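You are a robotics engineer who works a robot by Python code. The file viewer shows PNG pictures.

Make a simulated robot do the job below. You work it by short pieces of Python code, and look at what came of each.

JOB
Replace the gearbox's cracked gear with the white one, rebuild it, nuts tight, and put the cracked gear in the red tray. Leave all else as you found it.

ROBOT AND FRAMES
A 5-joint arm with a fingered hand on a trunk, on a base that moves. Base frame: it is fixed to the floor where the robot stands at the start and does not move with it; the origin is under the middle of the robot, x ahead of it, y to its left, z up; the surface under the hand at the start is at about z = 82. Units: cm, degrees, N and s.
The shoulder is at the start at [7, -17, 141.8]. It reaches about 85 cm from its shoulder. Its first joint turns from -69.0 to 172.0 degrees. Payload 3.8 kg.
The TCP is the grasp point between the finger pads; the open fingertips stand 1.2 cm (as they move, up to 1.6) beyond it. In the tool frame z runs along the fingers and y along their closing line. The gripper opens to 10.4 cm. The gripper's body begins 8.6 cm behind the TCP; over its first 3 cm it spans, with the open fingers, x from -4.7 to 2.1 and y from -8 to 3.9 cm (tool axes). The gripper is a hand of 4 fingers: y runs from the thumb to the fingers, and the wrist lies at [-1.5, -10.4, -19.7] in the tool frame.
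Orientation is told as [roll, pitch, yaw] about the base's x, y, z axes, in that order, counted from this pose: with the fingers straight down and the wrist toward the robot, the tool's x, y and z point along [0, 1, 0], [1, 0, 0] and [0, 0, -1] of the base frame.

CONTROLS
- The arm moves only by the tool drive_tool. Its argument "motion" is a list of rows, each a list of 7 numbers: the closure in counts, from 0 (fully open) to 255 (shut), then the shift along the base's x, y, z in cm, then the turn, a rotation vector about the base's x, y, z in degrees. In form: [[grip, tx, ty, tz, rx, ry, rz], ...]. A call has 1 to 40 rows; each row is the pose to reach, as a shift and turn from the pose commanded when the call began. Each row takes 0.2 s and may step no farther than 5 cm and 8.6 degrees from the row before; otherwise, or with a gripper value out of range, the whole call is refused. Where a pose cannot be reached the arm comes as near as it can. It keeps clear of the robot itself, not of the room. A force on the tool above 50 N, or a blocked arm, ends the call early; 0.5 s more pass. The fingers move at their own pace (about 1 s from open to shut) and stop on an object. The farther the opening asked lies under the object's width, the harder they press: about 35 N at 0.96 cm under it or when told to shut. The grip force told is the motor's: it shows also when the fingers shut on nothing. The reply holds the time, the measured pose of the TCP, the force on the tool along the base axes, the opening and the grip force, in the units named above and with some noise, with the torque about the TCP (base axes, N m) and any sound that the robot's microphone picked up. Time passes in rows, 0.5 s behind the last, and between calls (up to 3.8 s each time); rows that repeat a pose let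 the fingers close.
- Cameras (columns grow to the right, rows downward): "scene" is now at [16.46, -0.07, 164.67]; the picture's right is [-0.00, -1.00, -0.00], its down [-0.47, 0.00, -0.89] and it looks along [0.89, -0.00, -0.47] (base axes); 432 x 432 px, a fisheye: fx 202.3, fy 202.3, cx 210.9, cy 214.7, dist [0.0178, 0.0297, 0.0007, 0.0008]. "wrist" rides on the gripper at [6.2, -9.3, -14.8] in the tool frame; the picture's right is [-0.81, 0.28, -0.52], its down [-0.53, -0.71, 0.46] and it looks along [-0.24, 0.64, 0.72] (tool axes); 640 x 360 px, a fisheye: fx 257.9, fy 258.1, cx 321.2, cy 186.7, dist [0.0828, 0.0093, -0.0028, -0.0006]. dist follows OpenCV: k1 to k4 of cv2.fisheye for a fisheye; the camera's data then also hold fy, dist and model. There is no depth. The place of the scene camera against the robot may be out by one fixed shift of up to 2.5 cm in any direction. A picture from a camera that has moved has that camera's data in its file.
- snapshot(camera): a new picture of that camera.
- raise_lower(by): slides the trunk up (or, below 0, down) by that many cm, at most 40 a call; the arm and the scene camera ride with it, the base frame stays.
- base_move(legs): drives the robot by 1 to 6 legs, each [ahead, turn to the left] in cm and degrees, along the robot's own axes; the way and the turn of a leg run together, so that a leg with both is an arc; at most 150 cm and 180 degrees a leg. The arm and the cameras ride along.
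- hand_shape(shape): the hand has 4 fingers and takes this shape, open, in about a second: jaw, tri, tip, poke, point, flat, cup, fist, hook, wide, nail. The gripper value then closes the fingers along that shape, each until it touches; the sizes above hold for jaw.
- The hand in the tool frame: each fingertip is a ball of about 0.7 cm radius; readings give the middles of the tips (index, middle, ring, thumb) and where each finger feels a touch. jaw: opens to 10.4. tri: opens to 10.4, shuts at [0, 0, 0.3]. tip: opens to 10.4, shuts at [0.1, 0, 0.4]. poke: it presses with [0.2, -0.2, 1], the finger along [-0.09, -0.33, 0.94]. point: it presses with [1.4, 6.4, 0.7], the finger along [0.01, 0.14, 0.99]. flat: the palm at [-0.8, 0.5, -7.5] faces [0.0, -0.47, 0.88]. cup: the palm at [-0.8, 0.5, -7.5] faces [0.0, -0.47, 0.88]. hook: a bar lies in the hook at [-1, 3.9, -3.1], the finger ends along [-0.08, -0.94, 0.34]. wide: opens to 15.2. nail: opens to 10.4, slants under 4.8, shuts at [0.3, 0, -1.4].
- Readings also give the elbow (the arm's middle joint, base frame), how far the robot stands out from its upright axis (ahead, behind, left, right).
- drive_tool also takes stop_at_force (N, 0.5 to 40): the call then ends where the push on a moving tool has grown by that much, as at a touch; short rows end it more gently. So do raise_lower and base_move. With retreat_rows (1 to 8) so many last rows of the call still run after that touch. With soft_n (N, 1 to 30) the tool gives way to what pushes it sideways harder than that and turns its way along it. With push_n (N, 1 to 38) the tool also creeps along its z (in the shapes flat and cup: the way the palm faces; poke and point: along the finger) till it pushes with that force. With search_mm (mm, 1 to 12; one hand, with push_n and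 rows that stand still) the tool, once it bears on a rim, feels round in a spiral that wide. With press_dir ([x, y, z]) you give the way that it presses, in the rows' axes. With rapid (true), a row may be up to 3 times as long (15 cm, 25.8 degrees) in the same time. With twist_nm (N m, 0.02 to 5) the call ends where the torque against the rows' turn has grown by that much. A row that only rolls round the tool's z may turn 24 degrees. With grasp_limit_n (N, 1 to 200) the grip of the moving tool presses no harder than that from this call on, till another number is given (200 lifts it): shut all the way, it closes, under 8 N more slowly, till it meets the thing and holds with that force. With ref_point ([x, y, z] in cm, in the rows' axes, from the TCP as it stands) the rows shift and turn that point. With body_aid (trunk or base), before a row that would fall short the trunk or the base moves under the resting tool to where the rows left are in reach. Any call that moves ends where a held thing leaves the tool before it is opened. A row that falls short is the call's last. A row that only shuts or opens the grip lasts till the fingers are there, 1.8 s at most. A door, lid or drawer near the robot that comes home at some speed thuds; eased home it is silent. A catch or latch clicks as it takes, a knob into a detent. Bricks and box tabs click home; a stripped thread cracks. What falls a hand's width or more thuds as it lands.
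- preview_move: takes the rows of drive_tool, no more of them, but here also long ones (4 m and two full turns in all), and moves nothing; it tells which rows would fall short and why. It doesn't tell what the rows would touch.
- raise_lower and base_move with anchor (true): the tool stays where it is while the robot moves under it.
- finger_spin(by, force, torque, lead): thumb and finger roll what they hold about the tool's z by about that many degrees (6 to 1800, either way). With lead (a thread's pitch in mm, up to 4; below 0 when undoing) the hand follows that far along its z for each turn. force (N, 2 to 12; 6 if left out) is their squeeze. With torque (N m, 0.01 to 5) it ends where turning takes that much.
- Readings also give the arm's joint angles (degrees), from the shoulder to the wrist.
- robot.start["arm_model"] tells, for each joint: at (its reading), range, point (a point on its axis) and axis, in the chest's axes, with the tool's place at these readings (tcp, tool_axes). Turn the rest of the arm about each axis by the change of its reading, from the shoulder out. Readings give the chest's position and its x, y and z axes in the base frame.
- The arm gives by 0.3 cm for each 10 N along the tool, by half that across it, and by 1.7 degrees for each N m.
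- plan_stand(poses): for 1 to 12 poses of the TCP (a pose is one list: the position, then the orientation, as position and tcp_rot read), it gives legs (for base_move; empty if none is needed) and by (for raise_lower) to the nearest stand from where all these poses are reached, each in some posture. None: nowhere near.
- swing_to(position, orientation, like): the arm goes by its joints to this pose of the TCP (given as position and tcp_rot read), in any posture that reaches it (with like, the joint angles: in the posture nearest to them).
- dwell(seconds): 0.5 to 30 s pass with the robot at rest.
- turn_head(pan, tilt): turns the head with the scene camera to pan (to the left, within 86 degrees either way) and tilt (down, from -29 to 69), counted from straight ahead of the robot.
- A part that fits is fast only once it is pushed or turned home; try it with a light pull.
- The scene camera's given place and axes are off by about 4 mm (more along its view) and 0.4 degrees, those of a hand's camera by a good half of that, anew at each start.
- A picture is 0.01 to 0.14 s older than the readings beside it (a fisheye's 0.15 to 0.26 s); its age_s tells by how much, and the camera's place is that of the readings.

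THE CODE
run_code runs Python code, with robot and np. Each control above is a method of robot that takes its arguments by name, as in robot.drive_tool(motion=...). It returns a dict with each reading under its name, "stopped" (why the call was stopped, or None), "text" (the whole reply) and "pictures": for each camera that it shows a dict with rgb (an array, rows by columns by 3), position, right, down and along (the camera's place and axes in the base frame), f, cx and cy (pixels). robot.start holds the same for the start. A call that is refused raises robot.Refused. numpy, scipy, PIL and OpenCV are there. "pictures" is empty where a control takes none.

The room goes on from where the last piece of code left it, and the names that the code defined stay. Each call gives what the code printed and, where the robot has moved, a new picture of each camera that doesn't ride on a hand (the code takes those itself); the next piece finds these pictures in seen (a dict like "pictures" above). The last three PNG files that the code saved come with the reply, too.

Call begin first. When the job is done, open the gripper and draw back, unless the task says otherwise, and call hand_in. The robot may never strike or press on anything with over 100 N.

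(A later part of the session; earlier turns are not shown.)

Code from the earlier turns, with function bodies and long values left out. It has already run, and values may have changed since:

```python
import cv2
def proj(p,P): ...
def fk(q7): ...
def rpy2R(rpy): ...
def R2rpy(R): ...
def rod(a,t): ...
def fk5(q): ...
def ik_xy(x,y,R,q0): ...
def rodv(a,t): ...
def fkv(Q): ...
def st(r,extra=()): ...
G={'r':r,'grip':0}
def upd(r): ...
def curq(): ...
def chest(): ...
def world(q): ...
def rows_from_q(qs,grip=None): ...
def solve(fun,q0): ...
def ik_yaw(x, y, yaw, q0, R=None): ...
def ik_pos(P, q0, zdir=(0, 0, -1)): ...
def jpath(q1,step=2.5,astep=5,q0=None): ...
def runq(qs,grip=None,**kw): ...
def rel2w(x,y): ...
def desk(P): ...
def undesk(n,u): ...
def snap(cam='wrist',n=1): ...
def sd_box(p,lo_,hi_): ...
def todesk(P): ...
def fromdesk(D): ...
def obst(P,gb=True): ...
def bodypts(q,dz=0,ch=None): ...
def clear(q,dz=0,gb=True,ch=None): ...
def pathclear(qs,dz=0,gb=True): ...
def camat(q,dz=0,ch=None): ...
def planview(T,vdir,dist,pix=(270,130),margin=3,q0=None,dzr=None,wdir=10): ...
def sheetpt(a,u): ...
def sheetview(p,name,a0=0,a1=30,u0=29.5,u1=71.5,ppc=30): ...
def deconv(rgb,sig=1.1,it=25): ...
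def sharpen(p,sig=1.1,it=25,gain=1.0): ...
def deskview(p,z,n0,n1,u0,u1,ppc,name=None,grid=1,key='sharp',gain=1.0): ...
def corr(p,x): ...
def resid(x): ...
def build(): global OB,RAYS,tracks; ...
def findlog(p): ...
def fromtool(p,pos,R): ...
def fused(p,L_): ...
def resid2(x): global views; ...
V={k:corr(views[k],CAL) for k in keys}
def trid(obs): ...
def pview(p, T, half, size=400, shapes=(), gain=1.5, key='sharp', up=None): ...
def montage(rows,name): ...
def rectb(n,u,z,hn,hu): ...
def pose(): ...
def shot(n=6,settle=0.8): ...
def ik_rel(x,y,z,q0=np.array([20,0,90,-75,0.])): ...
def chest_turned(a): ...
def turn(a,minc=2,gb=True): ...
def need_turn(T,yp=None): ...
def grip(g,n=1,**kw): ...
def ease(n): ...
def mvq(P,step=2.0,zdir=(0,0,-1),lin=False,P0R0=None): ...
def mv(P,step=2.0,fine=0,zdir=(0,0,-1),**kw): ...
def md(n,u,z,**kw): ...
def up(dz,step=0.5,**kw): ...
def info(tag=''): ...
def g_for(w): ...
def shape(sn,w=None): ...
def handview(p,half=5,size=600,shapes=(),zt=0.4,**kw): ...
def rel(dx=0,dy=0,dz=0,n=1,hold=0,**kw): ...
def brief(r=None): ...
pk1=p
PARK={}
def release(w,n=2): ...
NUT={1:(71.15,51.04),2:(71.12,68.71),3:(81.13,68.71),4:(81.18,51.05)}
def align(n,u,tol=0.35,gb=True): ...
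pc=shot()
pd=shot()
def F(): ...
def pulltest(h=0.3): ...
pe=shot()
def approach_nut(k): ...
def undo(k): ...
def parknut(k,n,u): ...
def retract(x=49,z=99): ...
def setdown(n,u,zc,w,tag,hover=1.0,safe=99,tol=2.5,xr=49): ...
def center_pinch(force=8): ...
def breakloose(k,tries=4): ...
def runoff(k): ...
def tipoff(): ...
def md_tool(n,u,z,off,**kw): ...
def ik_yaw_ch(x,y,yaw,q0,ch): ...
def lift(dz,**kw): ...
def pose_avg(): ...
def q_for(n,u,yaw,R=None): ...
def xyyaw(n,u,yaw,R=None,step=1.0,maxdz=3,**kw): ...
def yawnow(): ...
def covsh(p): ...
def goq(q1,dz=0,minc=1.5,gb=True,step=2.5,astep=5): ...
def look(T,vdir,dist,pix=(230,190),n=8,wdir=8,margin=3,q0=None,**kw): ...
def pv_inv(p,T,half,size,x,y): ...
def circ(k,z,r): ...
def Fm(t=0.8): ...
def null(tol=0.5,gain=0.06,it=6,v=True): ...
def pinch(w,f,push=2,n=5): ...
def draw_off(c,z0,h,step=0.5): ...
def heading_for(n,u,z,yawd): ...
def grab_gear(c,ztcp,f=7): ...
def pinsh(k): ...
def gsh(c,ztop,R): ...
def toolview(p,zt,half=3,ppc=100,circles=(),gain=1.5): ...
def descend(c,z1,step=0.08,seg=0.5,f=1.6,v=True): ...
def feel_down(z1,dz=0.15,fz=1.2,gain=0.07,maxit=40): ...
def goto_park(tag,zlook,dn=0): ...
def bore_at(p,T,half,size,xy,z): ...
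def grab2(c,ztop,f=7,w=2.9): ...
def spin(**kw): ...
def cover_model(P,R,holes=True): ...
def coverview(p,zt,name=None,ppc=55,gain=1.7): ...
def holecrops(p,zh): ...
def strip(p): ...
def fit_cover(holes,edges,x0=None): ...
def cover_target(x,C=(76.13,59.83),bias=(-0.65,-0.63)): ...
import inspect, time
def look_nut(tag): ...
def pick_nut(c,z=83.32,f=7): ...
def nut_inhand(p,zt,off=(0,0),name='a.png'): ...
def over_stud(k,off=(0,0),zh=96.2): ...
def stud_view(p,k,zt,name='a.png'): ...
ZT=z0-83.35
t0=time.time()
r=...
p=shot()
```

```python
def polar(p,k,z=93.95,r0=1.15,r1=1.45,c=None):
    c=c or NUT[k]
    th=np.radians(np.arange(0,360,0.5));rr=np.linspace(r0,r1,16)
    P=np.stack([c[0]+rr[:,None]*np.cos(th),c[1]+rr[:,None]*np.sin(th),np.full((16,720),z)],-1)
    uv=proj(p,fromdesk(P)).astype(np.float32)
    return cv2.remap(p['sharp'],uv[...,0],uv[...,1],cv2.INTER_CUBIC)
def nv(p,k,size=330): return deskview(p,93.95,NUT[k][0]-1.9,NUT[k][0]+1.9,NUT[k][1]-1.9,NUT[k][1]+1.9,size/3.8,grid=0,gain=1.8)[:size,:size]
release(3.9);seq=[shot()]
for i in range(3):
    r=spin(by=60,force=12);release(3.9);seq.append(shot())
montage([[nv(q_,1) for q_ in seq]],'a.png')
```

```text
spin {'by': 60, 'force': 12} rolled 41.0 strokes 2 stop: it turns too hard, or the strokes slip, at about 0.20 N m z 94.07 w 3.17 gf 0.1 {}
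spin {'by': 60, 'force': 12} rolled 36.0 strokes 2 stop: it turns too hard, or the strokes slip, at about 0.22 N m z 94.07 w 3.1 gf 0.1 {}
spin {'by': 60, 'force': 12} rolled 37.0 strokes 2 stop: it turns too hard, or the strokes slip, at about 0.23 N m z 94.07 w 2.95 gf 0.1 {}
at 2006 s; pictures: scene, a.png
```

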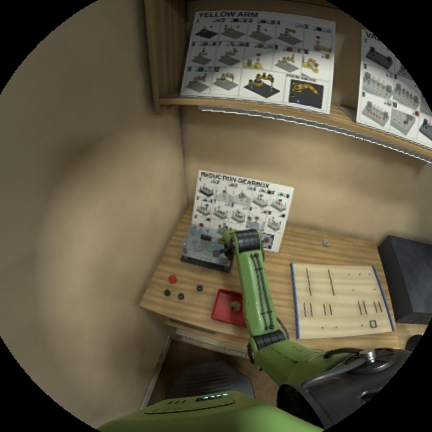

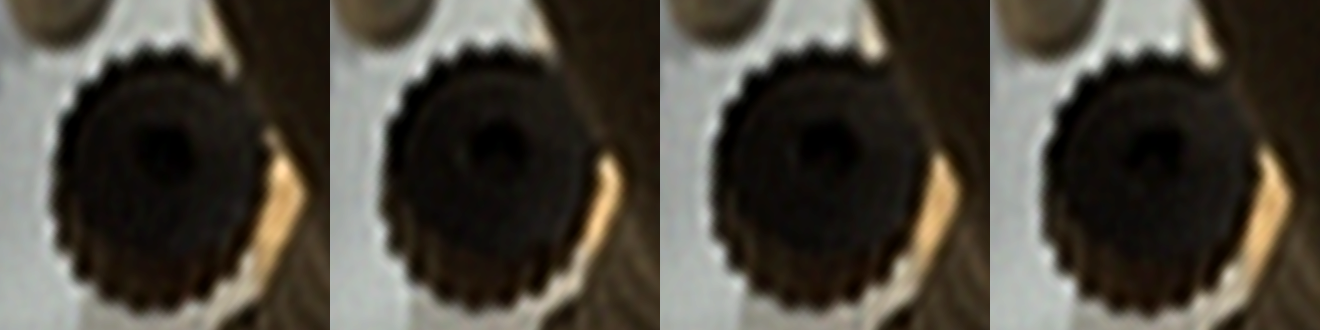

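```python
up(4,0.7)
for k_,v_ in list(V.items())+[(k_,v_) for k_,v_ in globals().items() if isinstance(v_,dict) and 'P' in v_ and 'sharp' in v_ and k_ not in('p','q_','v_')]:
    if isinstance(v_,dict) and 'P' in v_: print(k_,todesk(v_['P']).round(1),R2rpy(v_['R']).round(0),end=' | ')
```

```text
b1 [82.1 55.  97.5] [-0. -0.  4.] | b2 [72.  50.1 96.5] [ 0. -0.  3.] | pa [62.5 66.4 88. ] [ 0. -0. 24.] | pk1 [ 76.7  54.8 102. ] [ 0. -0.  7.] | pb [59.5 64.4 87.1] [ 0. -0. 25.] | pc [71.1 51.  94. ] [-0. -0.  6.] | pd [71.1 51.  94. ] [-0. -0.  6.] | pe [71.1 51.1 94.3] [ 0. -0.  6.] | pf [71.1 51.1 94.5] [0. 0. 6.] | p0 [81.2 51.  97. ] [-0. -0.  2.] | p1 [53.3 58.7 81.8] [ 0. -0. 25.] | pb0 [53.4 58.9 86.4] [-0. -0. 26.] | pr1 [ 65.8  26.3 100.9] [  0.  -0. -19.] | pc0 [76.1 60.4 94. ] [ -0.   0. -19.] | pc1 [76.1 60.5 95.7] [ -0.   0. -19.] | pc2 [76.2 60.4 98.3] [ -0.  -0. -19.] | pcv [76.  36.3 83.8] [ -0.   0. -19.] | o1 [82.  55.  97.6] [-0. -0.  4.] | o2 [76.  50.  96.5] [ 0. -0.  0.] | o3 [76.8 59.6 98.1] [-49.  -9.  55.] | pb_0 [76.7 54.6 93.6] [0. 0. 6.] | pb_1 [76.7 54.7 93.6] [0. 0. 6.] | pb_2 [76.7 54.7 93.7] [0. 0. 6.] | pb_3 [ 76.8  54.8 101.2] [ 0. -0.  7.] | pg_0 [74.9 58.1 96.1] [ 0.  0. 10.] | pg_1 [74.9 58.  91.3] [-0.  0. 10.] | pg_2 [74.9 58.1 91.3] [ 0. -0. 10.] | pg_3 [74.9 58.  91.7] [ 0. -0. 10.] | pg_4 [74.9 58.  94.6] [-0.  0. 10.] | pg_5 [ 74.9  58.  100.6] [ 0.  0. 10.] | po_0 [76.9 61.  95.4] [ 0. -0. -1.] | po_1 [77.  61.  90.4] [-0. -0.  1.] | po_2 [77.  61.  93.9] [-0.  0. -0.] | po_3 [ 76.8  61.  100.5] [ 0. -0. -2.] | pk_0 [75. 64. 95.] [-0.  0. -1.] | pk_1 [75.1 63.8 89.3] [0. 0. 2.] | pk_2 [75.1 63.9 92.9] [-0.  0. -0.] | pk_3 [ 75.   63.7 100.5] [-0. -0. -4.] | b3 [79.9 63.  97. ] [-0. -0. -7.] | w_a [64.1  3.3 93.9] [  0.  -0. -43.]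 | w_b [61.1  6.4 90. ] [  0.   0. -40.] | w_c [58.   1.4 91. ] [ -0.   0. -50.] | w_d [61.3  6.6 85.9] [ -0.  -0. -40.] | w_e [61.3  6.6 87.3] [  0.   0. -40.] | w_f [75.2 63.8 93.1] [ 0. -0.  1.] | w_g [75.1 63.8 90.6] [ 0. -0.  2.] | w_h [75.  63.7 89.3] [ 0. -0.  2.] | w_i [75.1 63.8 94.9] [-0.  0.  0.] | q_o [57.5 24.1 88. ] [ -0.  -0. -21.] | q_o2 [77.1 61.1 94. ] [-0.  0.  0.] | q_o3 [77.1 60.9 91.1] [0. 0. 1.] | q_o4 [77.1 60.9 91.1] [0. 0. 1.] | q_o5 [77.  60.9 95.4] [-0. -0. -0.] | q_g [57.1 30.5 88.1] [ -0.  -0. -13.] | q_g2 [75.  58.1 94.8] [ 0. -0. 10.] | q_g3 [75.1 58.1 92.2] [-0. -0. 10.] | q_g4 [75.2 58.1 92.3] [-0. -0. 10.] | q_g5 [74.9 58.  95.9] [ 0.  0. 10.] | q_b [63.5 30.  89.5] [  0.  -0. -14.] | q_b1 [64.9 29.8 85.3] [  0.  -0. -15.] | q_b2 [76.9 54.8 96.1] [0. 0. 6.] | q_b3 [76.7 54.5 93.9] [-0. -0.  6.] | q_b4 [76.8 54.8 97.2] [0. 0. 6.] | n1 [82.  55.1 97.5] [-0. -0.  4.] | n2 [76.1 49.9 96.5] [-0.  0. -1.] | pcd [76.  36.4 87.7] [  0.   0. -20.] | pd0 [76.  36.3 83.8] [  0.  -0. -19.] | pd1 [76.  36.3 85.7] [ -0.  -0. -19.] | pd2 [76.1 36.5 96.3] [  0.  -0. -19.] | pd3 [76.4 60.4 97.4] [ -0.   0. -21.] | pd4 [76.4 60.5 95.9] [ -0.  -0. -21.] | pd5 [76.4 60.3 95.9] [  0.   0. -22.] | pd6 [76.5 60.4 97.3] [  0.  -0. -22.] | pd7 [76.6 60.3 96. ] [ -1.  -2. -14.] | pd8 [76.6 60.3 94.1] [ -1.  -2. -14.] | pe1 [72. 51. 98.] [-0. -0.  4.] | pe2 [80. 53. 99.] [-0.  0.  2.] | pb1 [56.8 61.8 86.5] [ 0.  0. 24.] | pb2 [55.4 57.8 85. ] [-0.  0. 22.] | p2 [53.2 58.8 83. ] [ 0. -0. 25.] | ps1 [ 80.1  62.1 103. ] [-0. -0. 14.] | ps2 [ 86.1  59.9 103.1] [ 0. -0.  7.] | ps3 [ 75.9  57.  104. ] [ 0.  0. 11.] | ps4 [ 72.   50.  103.9] [-0.  0.  2.] |
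at 2008 s; pictures: scene
```

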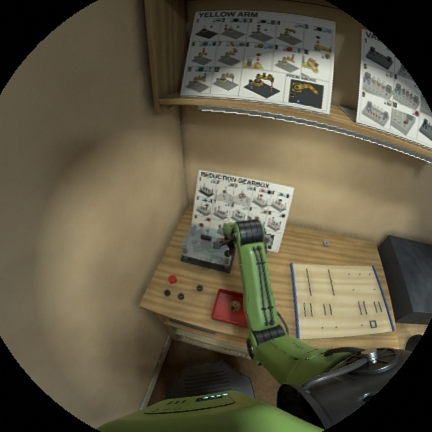

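```python
print(V.keys())
md(*todesk(pk1['P']),fine=1);pn=shot()
T=(*NUT[1],93.5);sh=[(*NUT[1],93.95,1.3)]
montage([[pview(q_,T,2.2,400,sh,gain=1.8) for q_ in (pc,pd,seq[-1])],[pview(q_,T,2.2,400,sh,gain=1.8) for q_ in (pk1,pn,pe)]],'a.png')
```

```text
dict_keys(['v1', 'v2', 'g1', 'g2', 'g3', 'm3', 'm4', 'm2', 'm1'])
at 2011 s; pictures: scene, a.png
```

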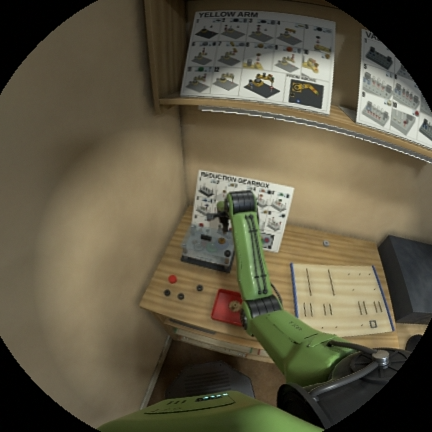

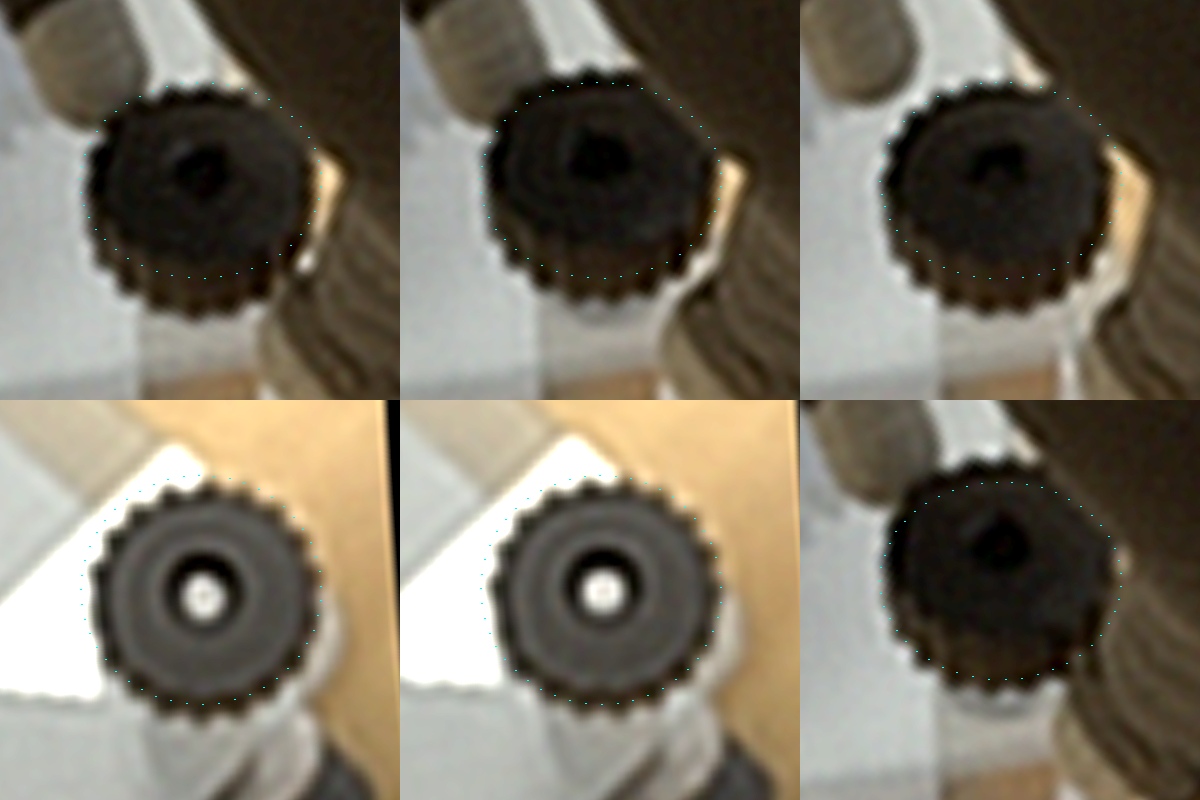

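```python
def look_nut(tag,dn=1.5,du=1.5):
    retract(46,101)
    c=PARK[tag]['c'];align(*c,tol=1.0);md(c[0],c[1],97);md(c[0]+dn,c[1]+du,89.5,fine=1,stop_at_force=8);pa=shot();print(clear(curq()))
    md(c[0],c[1],87,fine=1,stop_at_force=6);pb=shot()
    print(c,clear(curq()))
    montage([[deskview(q_,83.35,c[0]-2.5,c[0]+2.5,c[1]-2.5,c[1]+2.5,100,gain=2.2) for q_ in (pa,pb)]],'a.png')
    return pa,pb
pa,pb=look_nut('nut3',0.5,2)
```

```text
heading [26.17, 34.01, 20.5] left -0.05
{'desk': (6.2, 1), 'wallL': (12.8, 4), 'wallB': (35.3, 5), 'shelf': (29.1, 11), 'gb': (0.8, 5), 'tray': (3.7, 0), 'sheet': (19.1, 2)}
(np.float64(59.41675420909621), np.float64(58.74045188273882)) {'desk': (3.7, 1), 'wallL': (15.0, 4), 'wallB': (35.7, 5), 'shelf': (31.2, 11), 'gb': (1.2, 5), 'tray': (0.6, 0), 'sheet': (18.7, 2)}
at 2027 s; pictures: scene, a.png
```

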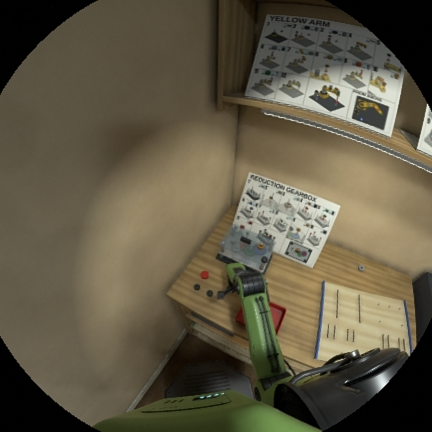

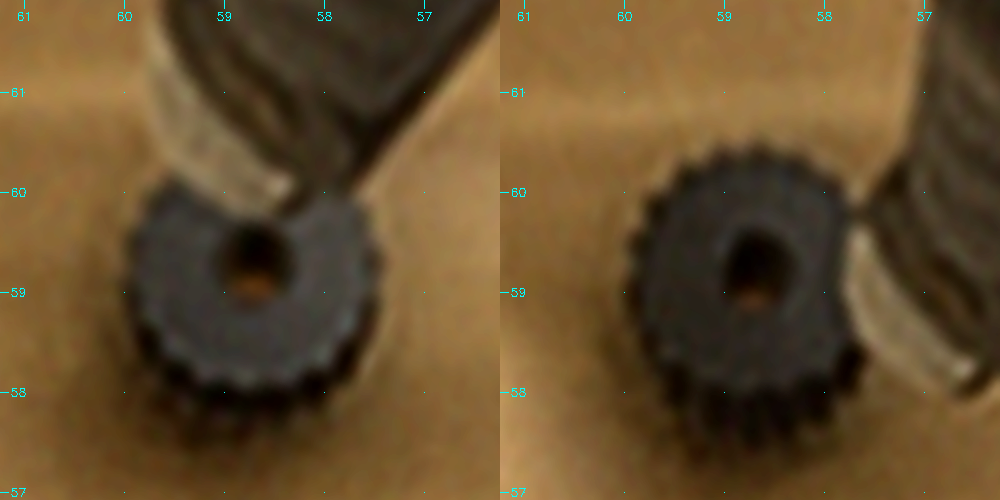

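```python
p,z0=pick_nut((59.26,58.68));ZT=z0-83.35
nut_inhand(p,ZT)
```

```text
[59.32 58.66 84.81] F [0.9, 0.1, -0.1] T [0.01, -0.03, 0.04] w 3.57 gf 0.1 None {}
[59.25 58.69 83.33] F [0.25, 0.3, -0.17] T [-0.01, -0.01, -0.01] w 3.57 gf 0.1 None {}
[59.25 58.68 83.33] F [-0.1, -0.07, 0.42] T [-0.01, 0.02, -0.01] w 2.54 gf 6.8 [[-0.02, 1.31, 0.32], None, None, [0.0, -1.33, 0.33]] {}
pinch centre [59.21 58.65 83.33] tips [[0.11, 1.75, 0.34], [0.02, -1.94, 0.32]]
[59.22 58.68 85.31] F [0.02, -0.36, 0.09] T [0.01, -0.02, -0.04] w 2.56 gf 6.8 [[-0.05, 1.34, 0.28], None, None, [-0.01, -1.41, 0.27]] {}
[[0.07, 1.83, 0.22], [-0.85, -0.18, -5.79], [-2.5, -0.36, -6.57], [0.02, -1.94, 0.32]]
at 2040 s; pictures: scene, a.png
```

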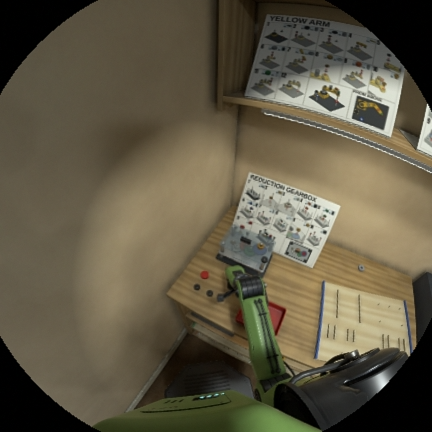

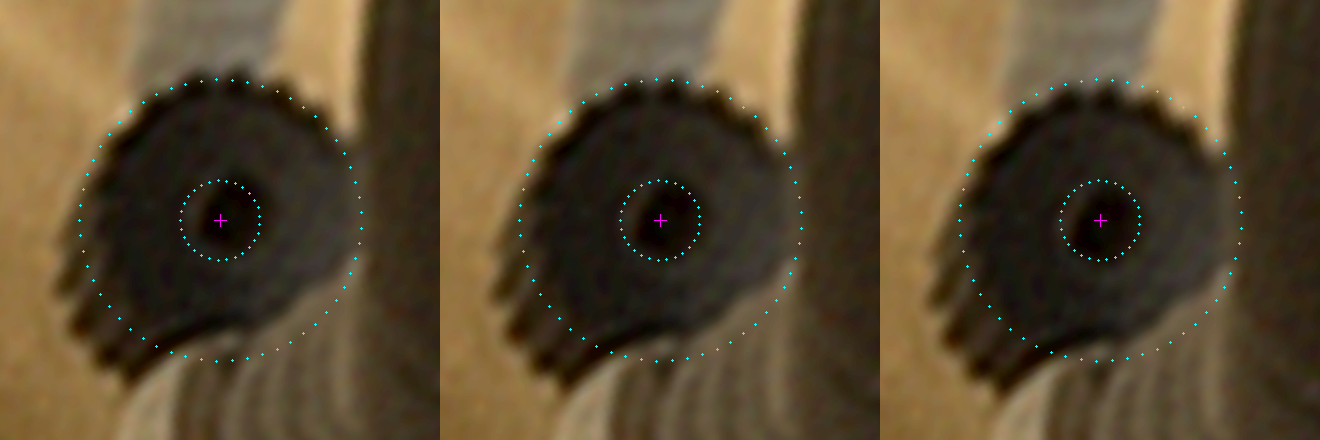

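```python
OFF=(-0.04,-0.01)
p=over_stud(3,OFF);stud_view(p,3,ZT)
```

```text
heading [26.47, 34.3, 15.2] left -0.1
[81.08 68.69 96.15] F [0.1, 0.2, 0.5] T [0.02, -0.02, 0.01] w 2.0 gf 7.1 [[0.0, 1.45, 0.36], None, None, [0.04, -1.2, 0.31]] {}
{'desk': (12.9, 1), 'wallL': (5.5, 4), 'wallB': (14.0, 5), 'shelf': (10.5, 11), 'gb': (0.1, 0), 'tray': (20.3, 0), 'sheet': (3.8, 2)}
at 2054 s; pictures: scene, a.png
```

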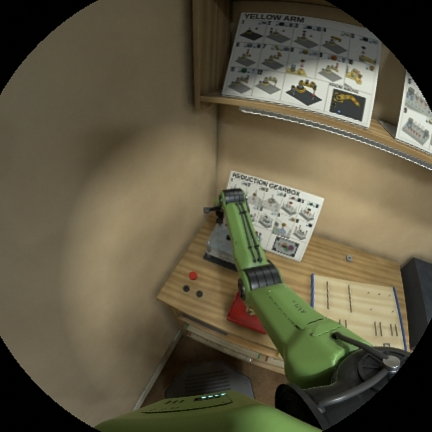

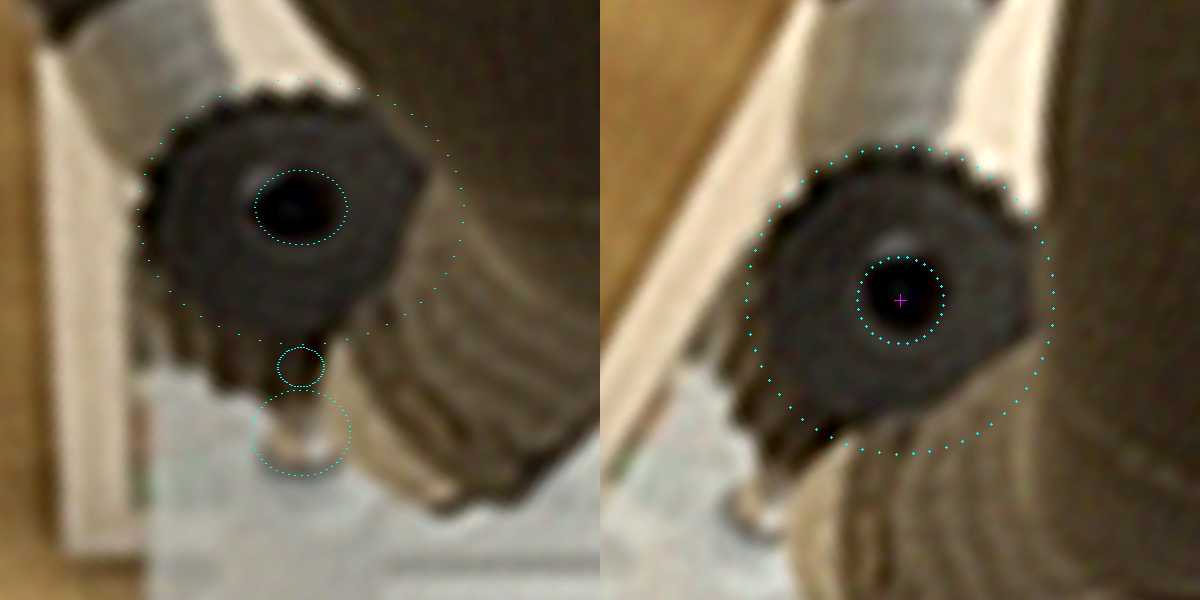

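```python
md(81.15,68.65,95.3,step=0.4,fine=2,stop_at_force=3);brief()
ok=feel_down(93.9,dz=0.12,fz=0.9);print(ok);brief();print(G['r']['fingertips'])
p=shot();stud_view(p,3,ZT)
```

```text
[81.14 68.65 95.32] F [-0.1, -0.11, 0.12] T [0.03, 0.02, 0.01] w 2.13 gf 6.9 [[-0.02, 1.27, 0.45], None, None, [0.06, -1.16, 0.28]] {}
   [81.14 68.65 95.32] [ 0.04 -0.09 -0.09] 2.13
   [81.11 68.67 95.18] [-0.02  0.19 -0.23] 2.13
   [81.12 68.62 95.03] [ 0.19  0.02 -0.35] 2.13
   [81.07 68.69 94.95] [-0.08  0.08 -0.25] 2.13
   [81.14 68.64 94.88] [0.02 0.56 0.05] 2.13
   [81.04 68.66 94.71] [-0.02  0.42  0.01] 2.13
   [81.06 68.67 94.56] [ 0.09 -0.05 -0.15] 2.13
   [81.09 68.67 94.41] [ 0.58  0.87 -0.07] 2.12
   [81.09 68.74 94.4 ] [-0.03 -0.99  1.49] 2.13
   [81.09 68.69 94.36] [-0.03 -0.39  2.25] 2.13
False
[81.09 68.69 94.36] F [0.07, -0.39, 2.25] T [-0.02, -0.02, 0.01] w 2.13 gf 6.6 [[-0.03, 1.29, 0.39], None, None, [-0.01, -1.29, 0.27]] {}
[[-0.06, 1.76, 0.43], [-0.85, -0.18, -5.79], [-2.5, -0.36, -6.57], [0.04, -1.89, 0.28]]
at 2071 s; pictures: scene, a.png
```

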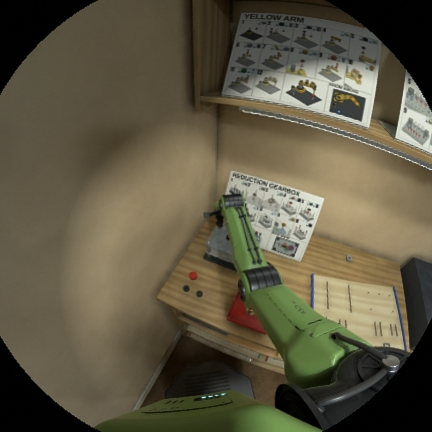

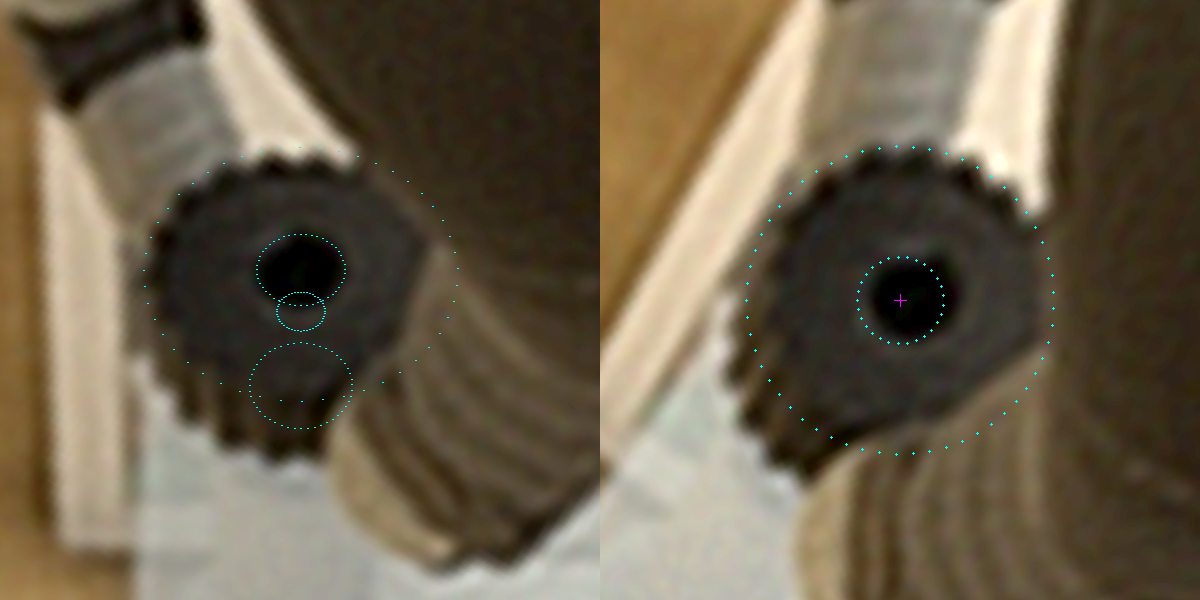

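```python
def start_nut():
    r=spin(by=390,force=5);tot=r['fingers rolled']
    if r['stopped']: return tot,None
    release(3.4);rel(dz=-0.15,hold=1)
    d=pulltest(0.25);rel(dz=-0.25,n=2,hold=2);Fm();brief()
    return tot,d
tot,d=start_nut();print(tot,d)
```

```text
spin {'by': 390, 'force': 5} rolled 389.0 strokes 10 stop: None z 94.2 w 2.9 gf 0.0 {}
pull: dF [-0.45  0.32 -3.4 ] dz 0.08 touch [[-0.03, 1.22, 0.45], None, None, [-0.01, -1.32, 0.35]] [[-0.06, 1.29, 0.44], None, None, [0.02, -1.27, 0.28]]
[81.17 68.67 94.06] F [0.86, 0.64, 0.49] T [-0.05, 0.01, 0.03] w 2.29 gf 6.6 [[-0.07, 1.35, 0.43], None, None, [-0.03, -1.28, 0.2]] {}
389.0 -3.4000000000000004
at 2098 s; pictures: scene
```

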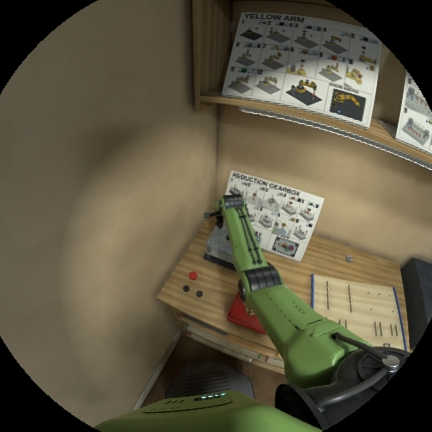

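```python
def finish_nut(k,tot):
    null(it=3)
    for i in range(4):
        r=spin(by=390,force=5);tot+=r['fingers rolled']
        if r['stopped'] or r['fingers rolled']<370: break
        z=pose()[0][2]
        if z>94.03: rel(dz=max(-0.1,93.98-z),hold=1)
    print('total',tot)
    release(3.9);seq=[shot()]
    if not r['stopped']: print('NOT SEATED');return seq
    for i in range(3):
        r=spin(by=60,force=12);release(3.9);seq.append(shot())
    montage([[nv(q_,k) for q_ in seq]],'a.png');brief()
    return seq
seq3=finish_nut(3,tot)
```

```text
null [81.17 68.67 94.06] [ 1.74  0.21 -0.11]
  null [81.19 68.67 94.07] [-1.   -0.31 -0.25]
  null [81.19 68.67 94.07] [-1.05 -0.39  0.25]
spin {'by': 390, 'force': 5} rolled 392.0 strokes 11 stop: None z 94.06 w 2.65 gf 0.1 {}
spin {'by': 390, 'force': 5} rolled 223.0 strokes 6 stop: it turns too hard, or the strokes slip, at about 0.14 N m z 93.91 w 2.87 gf 0.0 {}
total 1004.0
spin {'by': 60, 'force': 12} rolled 40.0 strokes 2 stop: it turns too hard, or the strokes slip, at about 0.19 N m z 93.91 w 3.16 gf 0.0 {}
spin {'by': 60, 'force': 12} rolled 37.0 strokes 2 stop: it turns too hard, or the strokes slip, at about 0.23 N m z 93.9 w 3.44 gf 0.0 {}
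spin {'by': 60, 'force': 12} rolled 37.0 strokes 2 stop: it turns too hard, or the strokes slip, at about 0.26 N m z 93.94 w 3.44 gf 0.1 {}
[81.12 68.63 94.  ] F [-0.31, 0.09, -0.07] T [-0.02, 0.0, 0.0] w 4.09 gf 0.0 None {}
at 2171 s; pictures: scene, a.png
```

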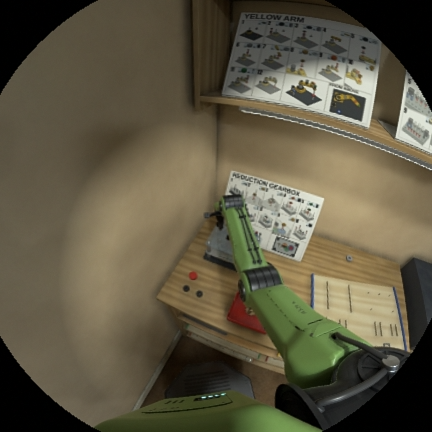

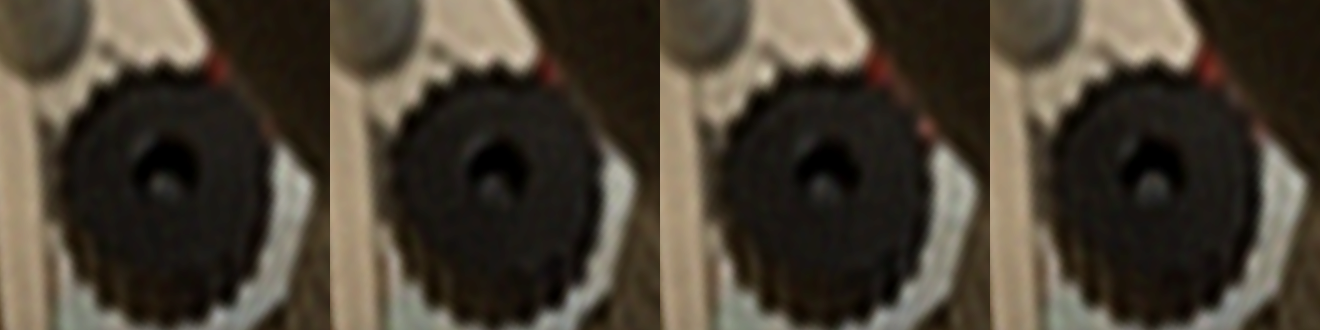

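```python
up(6,1.0);pa,pb=look_nut('nut2',3,2)
```

```text
heading [26.22, 34.25, 30.8] left -0.19
{'desk': (6.2, 1), 'wallL': (6.7, 4), 'wallB': (38.9, 5), 'shelf': (31.1, 11), 'gb': (4.4, 5), 'tray': (7.9, 0), 'sheet': (22.5, 2)}
(np.float64(53.57105482362774), np.float64(64.53739679054395)) {'desk': (3.7, 1), 'wallL': (8.5, 4), 'wallB': (42.0, 5), 'shelf': (34.7, 11), 'gb': (7.5, 5), 'tray': (5.1, 0), 'sheet': (24.8, 2)}
at 2190 s; pictures: scene, a.png
```

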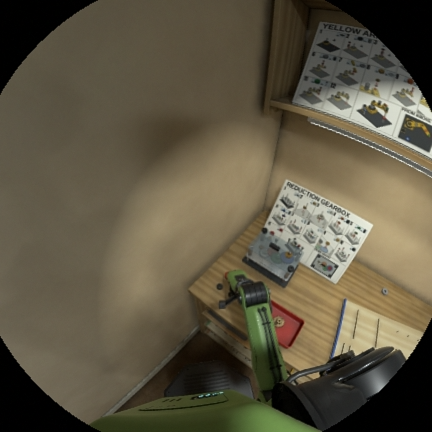

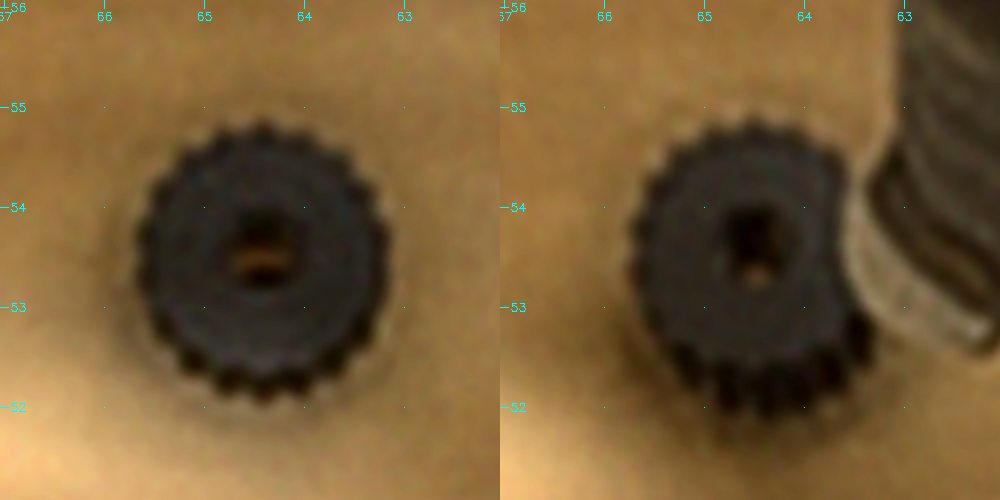

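```python
p,z0=pick_nut((53.6,64.45));ZT=z0-83.35
nut_inhand(p,ZT)
```

```text
[53.58 64.48 84.79] F [0.7, 0.9, 0.2] T [-0.02, 0.02, 0.01] w 4.11 gf 0.2 None {}
[53.6  64.44 83.31] F [-0.23, 0.19, 0.26] T [0.04, -0.02, -0.01] w 4.11 gf 0.1 None {}
[53.59 64.44 83.32] F [0.16, 0.13, -0.21] T [0.01, -0.04, 0.01] w 2.33 gf 7.3 [[0.0, 1.32, 0.41], None, None, [0.0, -1.29, 0.37]] {}
pinch centre [53.6  64.45 83.32] tips [[0.0, 1.86, 0.35], [0.0, -1.83, 0.34]]
[53.56 64.45 85.24] F [-0.28, 0.05, -0.24] T [0.01, -0.02, -0.01] w 2.31 gf 6.9 [[0.01, 1.3, 0.43], None, None, [0.13, -1.32, 0.32]] {}
[[0.0, 1.86, 0.35], [-0.88, -0.14, -5.86], [-2.52, -0.4, -6.53], [0.1, -1.82, 0.26]]
at 2203 s; pictures: scene, a.png
```

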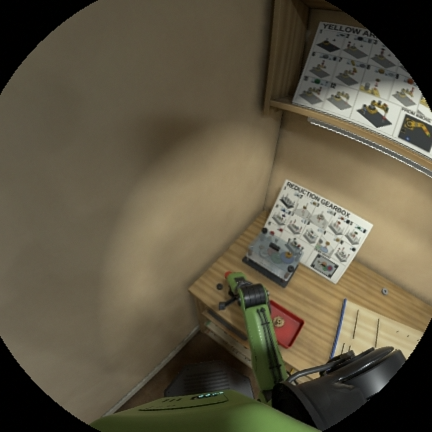

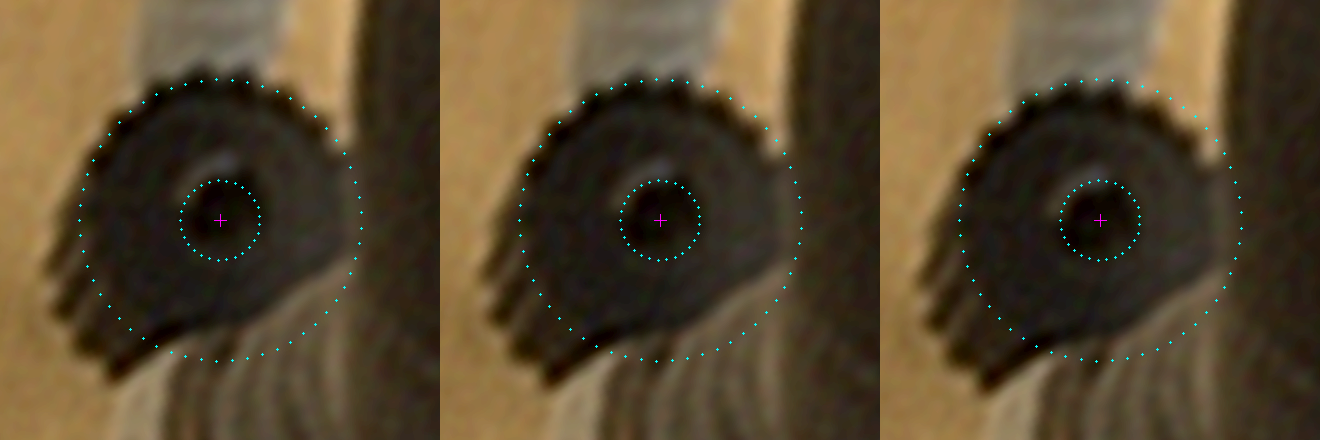

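```python
OFF=(0.02,0.02)
p=over_stud(2,OFF);stud_view(p,2,ZT)
```

```text
heading [25.66, 34.09, 20.5] left 0.0
[71.21 68.59 96.23] F [-0.2, -0.14, -0.17] T [0.0, 0.01, 0.01] w 2.26 gf 6.3 [[0.12, 1.34, 0.44], None, None, [0.15, -1.19, 0.21]] {}
{'desk': (13.0, 1), 'wallL': (5.1, 4), 'wallB': (23.9, 5), 'shelf': (16.1, 11), 'gb': (0.3, 2), 'tray': (14.9, 0), 'sheet': (12.4, 2)}
at 2214 s; pictures: scene, a.png
```

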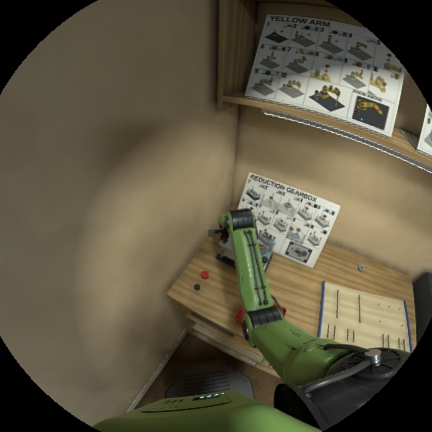

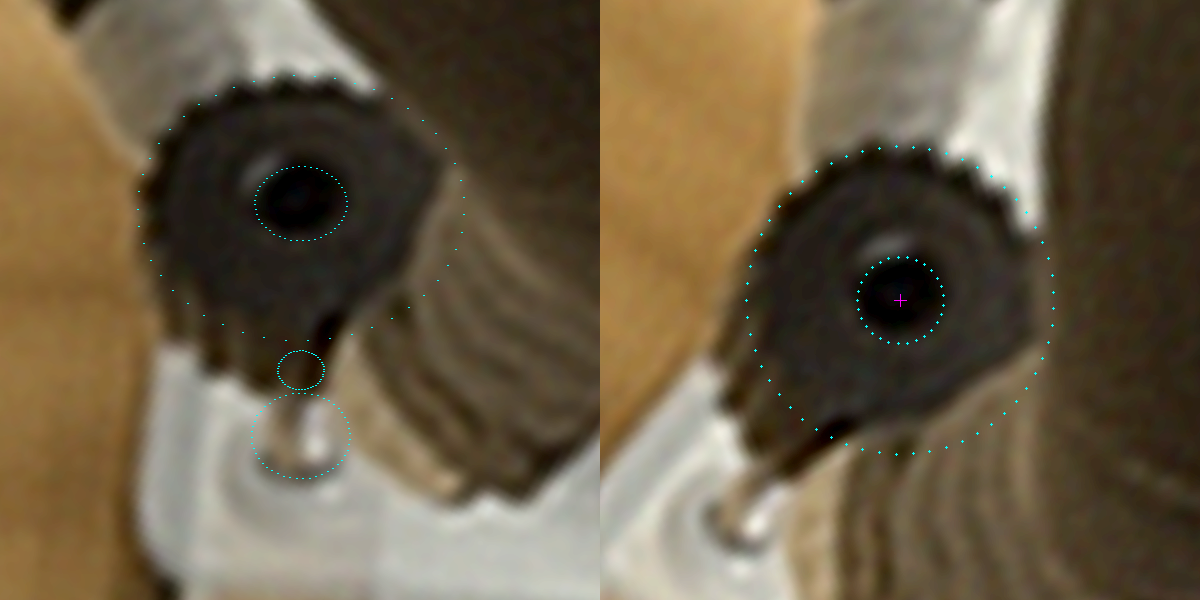

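```python
md(71.2,68.61,95.3,step=0.4,fine=2,stop_at_force=3);brief()
ok=feel_down(93.9,dz=0.12,fz=0.9);print(ok);brief();print(G['r']['fingertips'])
p=shot();stud_view(p,2,ZT)
```

```text
[71.09 68.48 95.35] F [0.1, -0.1, 0.7] T [-0.02, 0.02, -0.02] w 2.29 gf 6.8 [[0.03, 1.3, 0.42], None, None, [0.11, -1.3, 0.34]] {}
   [71.11 68.48 95.32] [ 0.12 -0.09 -0.39] 2.32
   [71.21 68.43 95.23] [-0.3  -0.17 -0.27] 2.25
   [71.16 68.47 95.12] [ 0.3  -0.1   0.18] 2.25
   [71.2  68.53 95.  ] [-0.19 -0.09  0.01] 2.24
   [71.17 68.57 94.87] [-0.25 -0.06 -0.24] 1.85
   [71.27 68.58 94.74] [ 0.07  0.07 -0.27] 1.85
   [71.26 68.53 94.56] [-0.27  0.2  -0.12] 1.88
   [71.09 68.49 94.43] [ 0.11  0.55 -0.19] 1.88
   [71.15 68.6  94.35] [-0.72  0.8  -0.1 ] 1.94
   [71.13 68.63 94.32] [-0.54 -0.98  1.48] 1.95
   [71.06 68.57 94.35] [ 1.02 -0.73  1.82] 2.02
False
[71.06 68.57 94.35] F [1.21, -0.33, 1.82] T [0.03, -0.04, 0.01] w 2.02 gf 6.7 [[-0.05, 1.43, 0.24], None, None, [-0.03, -1.18, 0.16]] {}
[[-0.02, 1.48, 0.36], [-0.88, -0.14, -5.86], [-2.52, -0.4, -6.53], [-0.05, -1.42, 0.2]]
at 2234 s; pictures: scene, a.png
```

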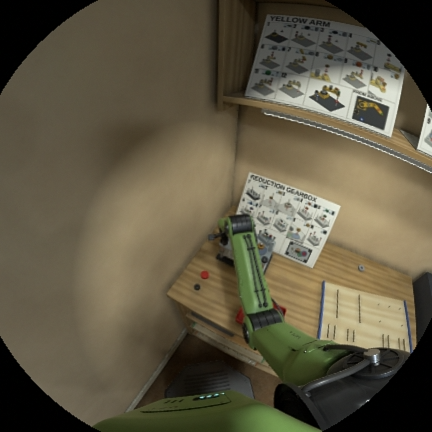

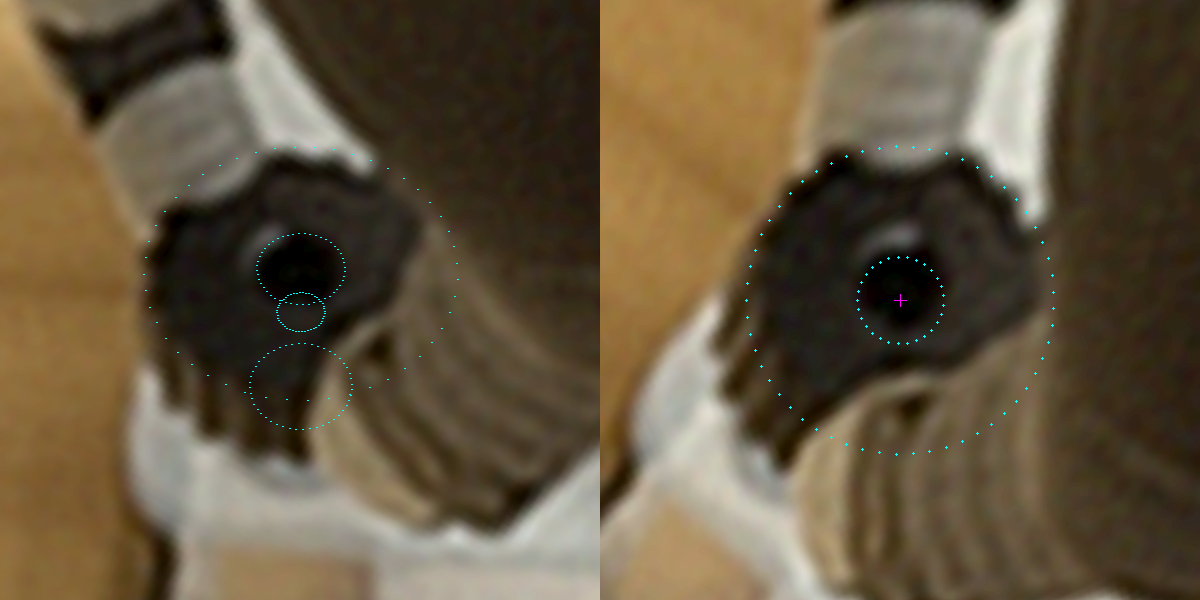

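```python
rel(dz=0.04,hold=1);release(3.6);md(71.18,68.61,94.28,step=0.1,fine=2);brief()
center_pinch(6);null(it=3)
tot,d=start_nut();print(tot,d)
p=shot();stud_view(p,2,ZT)
```

```text
[71.16 68.61 94.27] F [0.2, 0.1, 0.6] T [-0.03, 0.01, -0.03] w 3.77 gf 0.0 None {}
[71.14 68.57 94.26] F [-0.86, -0.15, -0.04] T [-0.01, 0.0, -0.03] w 2.24 gf 5.7 [[0.15, 1.28, 0.35], None, None, [-0.1, -1.31, 0.3]] {}
pinch centre [71.11 68.54 94.26] tips [[0.11, 1.79, 0.36], [-0.05, -1.92, 0.31]]
  null [71.15 68.58 94.27] [-1.    0.55  0.16]
  null [71.15 68.58 94.27] [-0.91  0.4   0.19]
  null [71.1  68.58 94.27] [0.91 0.2  0.19]
spin {'by': 390, 'force': 5} rolled 387.0 strokes 10 stop: None z 94.2 w 2.85 gf 0.1 {}
pull: dF [-0.35  0.43 -1.96] dz 0.04 touch [[-0.01, 1.27, 0.45], None, None, [-0.11, -1.29, 0.33]] [[-0.02, 1.18, 0.4], None, None, [-0.13, -1.35, 0.3]]
[71.15 68.6  94.12] F [-0.65, 0.66, 0.17] T [-0.01, -0.02, -0.01] w 2.25 gf 6.7 [[-0.03, 1.26, 0.48], None, None, [0.03, -1.31, 0.33]] {}
387.0 -1.96
at 2274 s; pictures: scene, a.png
```

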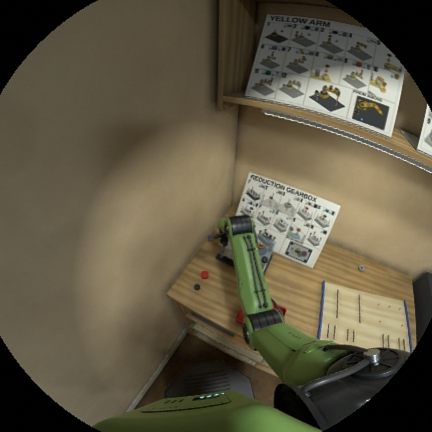

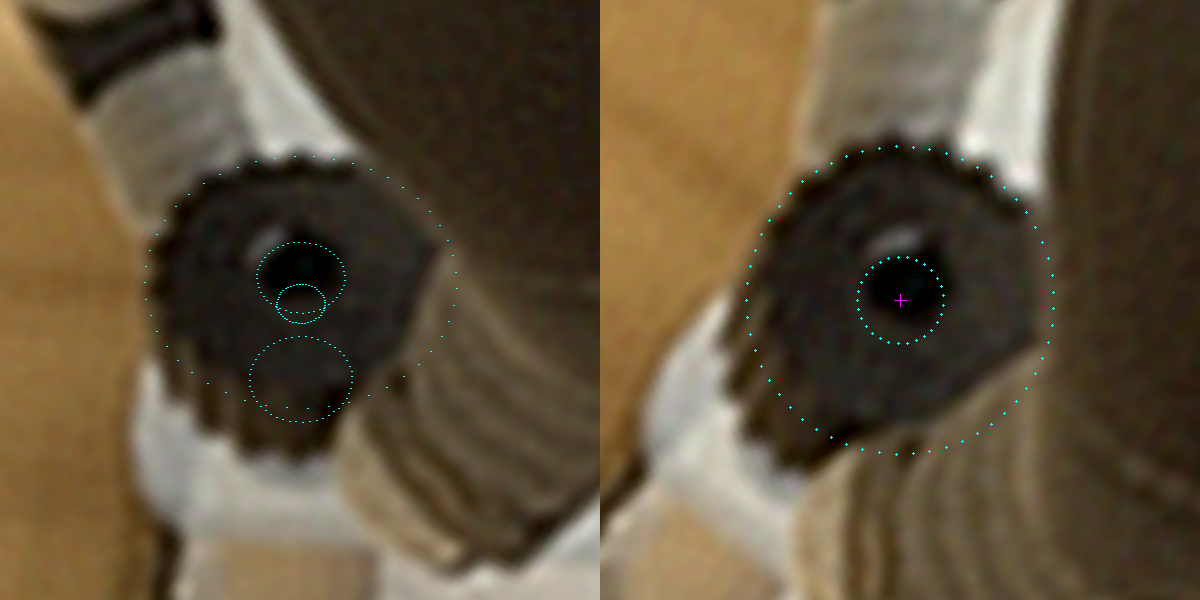

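```python
seq2=finish_nut(2,tot)
```

```text
null [71.15 68.62 94.13] [-0.04  0.88  0.23]
  null [71.09 68.67 94.12] [-0.54  0.09 -0.13]
  null [71.   68.72 94.1 ] [ 1.36 -0.52  0.39]
spin {'by': 390, 'force': 5} rolled 390.0 strokes 11 stop: None z 94.06 w 2.71 gf 0.1 {}
spin {'by': 390, 'force': 5} rolled 267.0 strokes 7 stop: it turns too hard, or the strokes slip, at about 0.19 N m z 94.0 w 3.05 gf 0.0 {}
total 1044.0
spin {'by': 60, 'force': 12} rolled 36.0 strokes 2 stop: it turns too hard, or the strokes slip, at about 0.21 N m z 93.97 w 3.18 gf 0.0 {}
spin {'by': 60, 'force': 12} rolled 35.0 strokes 2 stop: it turns too hard, or the strokes slip, at about 0.23 N m z 93.99 w 3.27 gf 0.0 {}
spin {'by': 60, 'force': 12} rolled 39.0 strokes 2 stop: it turns too hard, or the strokes slip, at about 0.24 N m z 94.0 w 3.31 gf 0.2 {}
[71.14 68.72 94.04] F [0.0, 0.07, -0.33] T [0.03, -0.01, -0.01] w 3.88 gf 0.0 None {}
at 2349 s; pictures: scene, a.png
```

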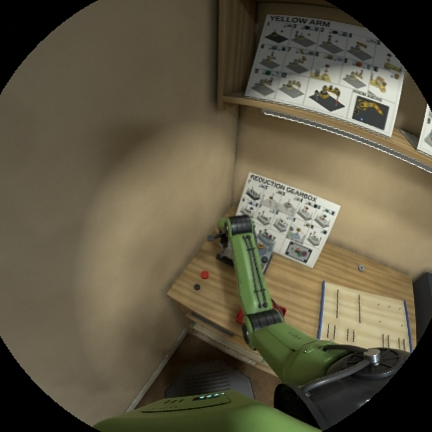

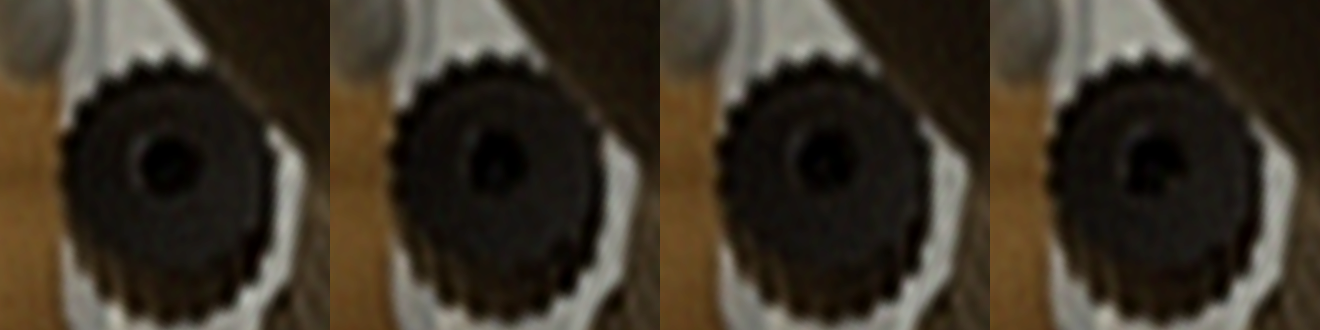

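```python
up(6,1.0);pa,pb=look_nut('nut4',3,0)
```

```text
heading [25.86, 34.16, 35.4] left -0.06
{'desk': (6.2, 1), 'wallL': (3.0, 4), 'wallB': (39.1, 5), 'shelf': (30.9, 11), 'gb': (4.7, 5), 'tray': (11.1, 0), 'sheet': (22.7, 2)}
(np.float64(53.50468523583746), np.float64(70.16711840047556)) {'desk': (3.7, 1), 'wallL': (2.7, 4), 'wallB': (42.2, 5), 'shelf': (34.1, 11), 'gb': (7.9, 5), 'tray': (10.4, 0), 'sheet': (25.2, 2)}
at 2366 s; pictures: scene, a.png
```

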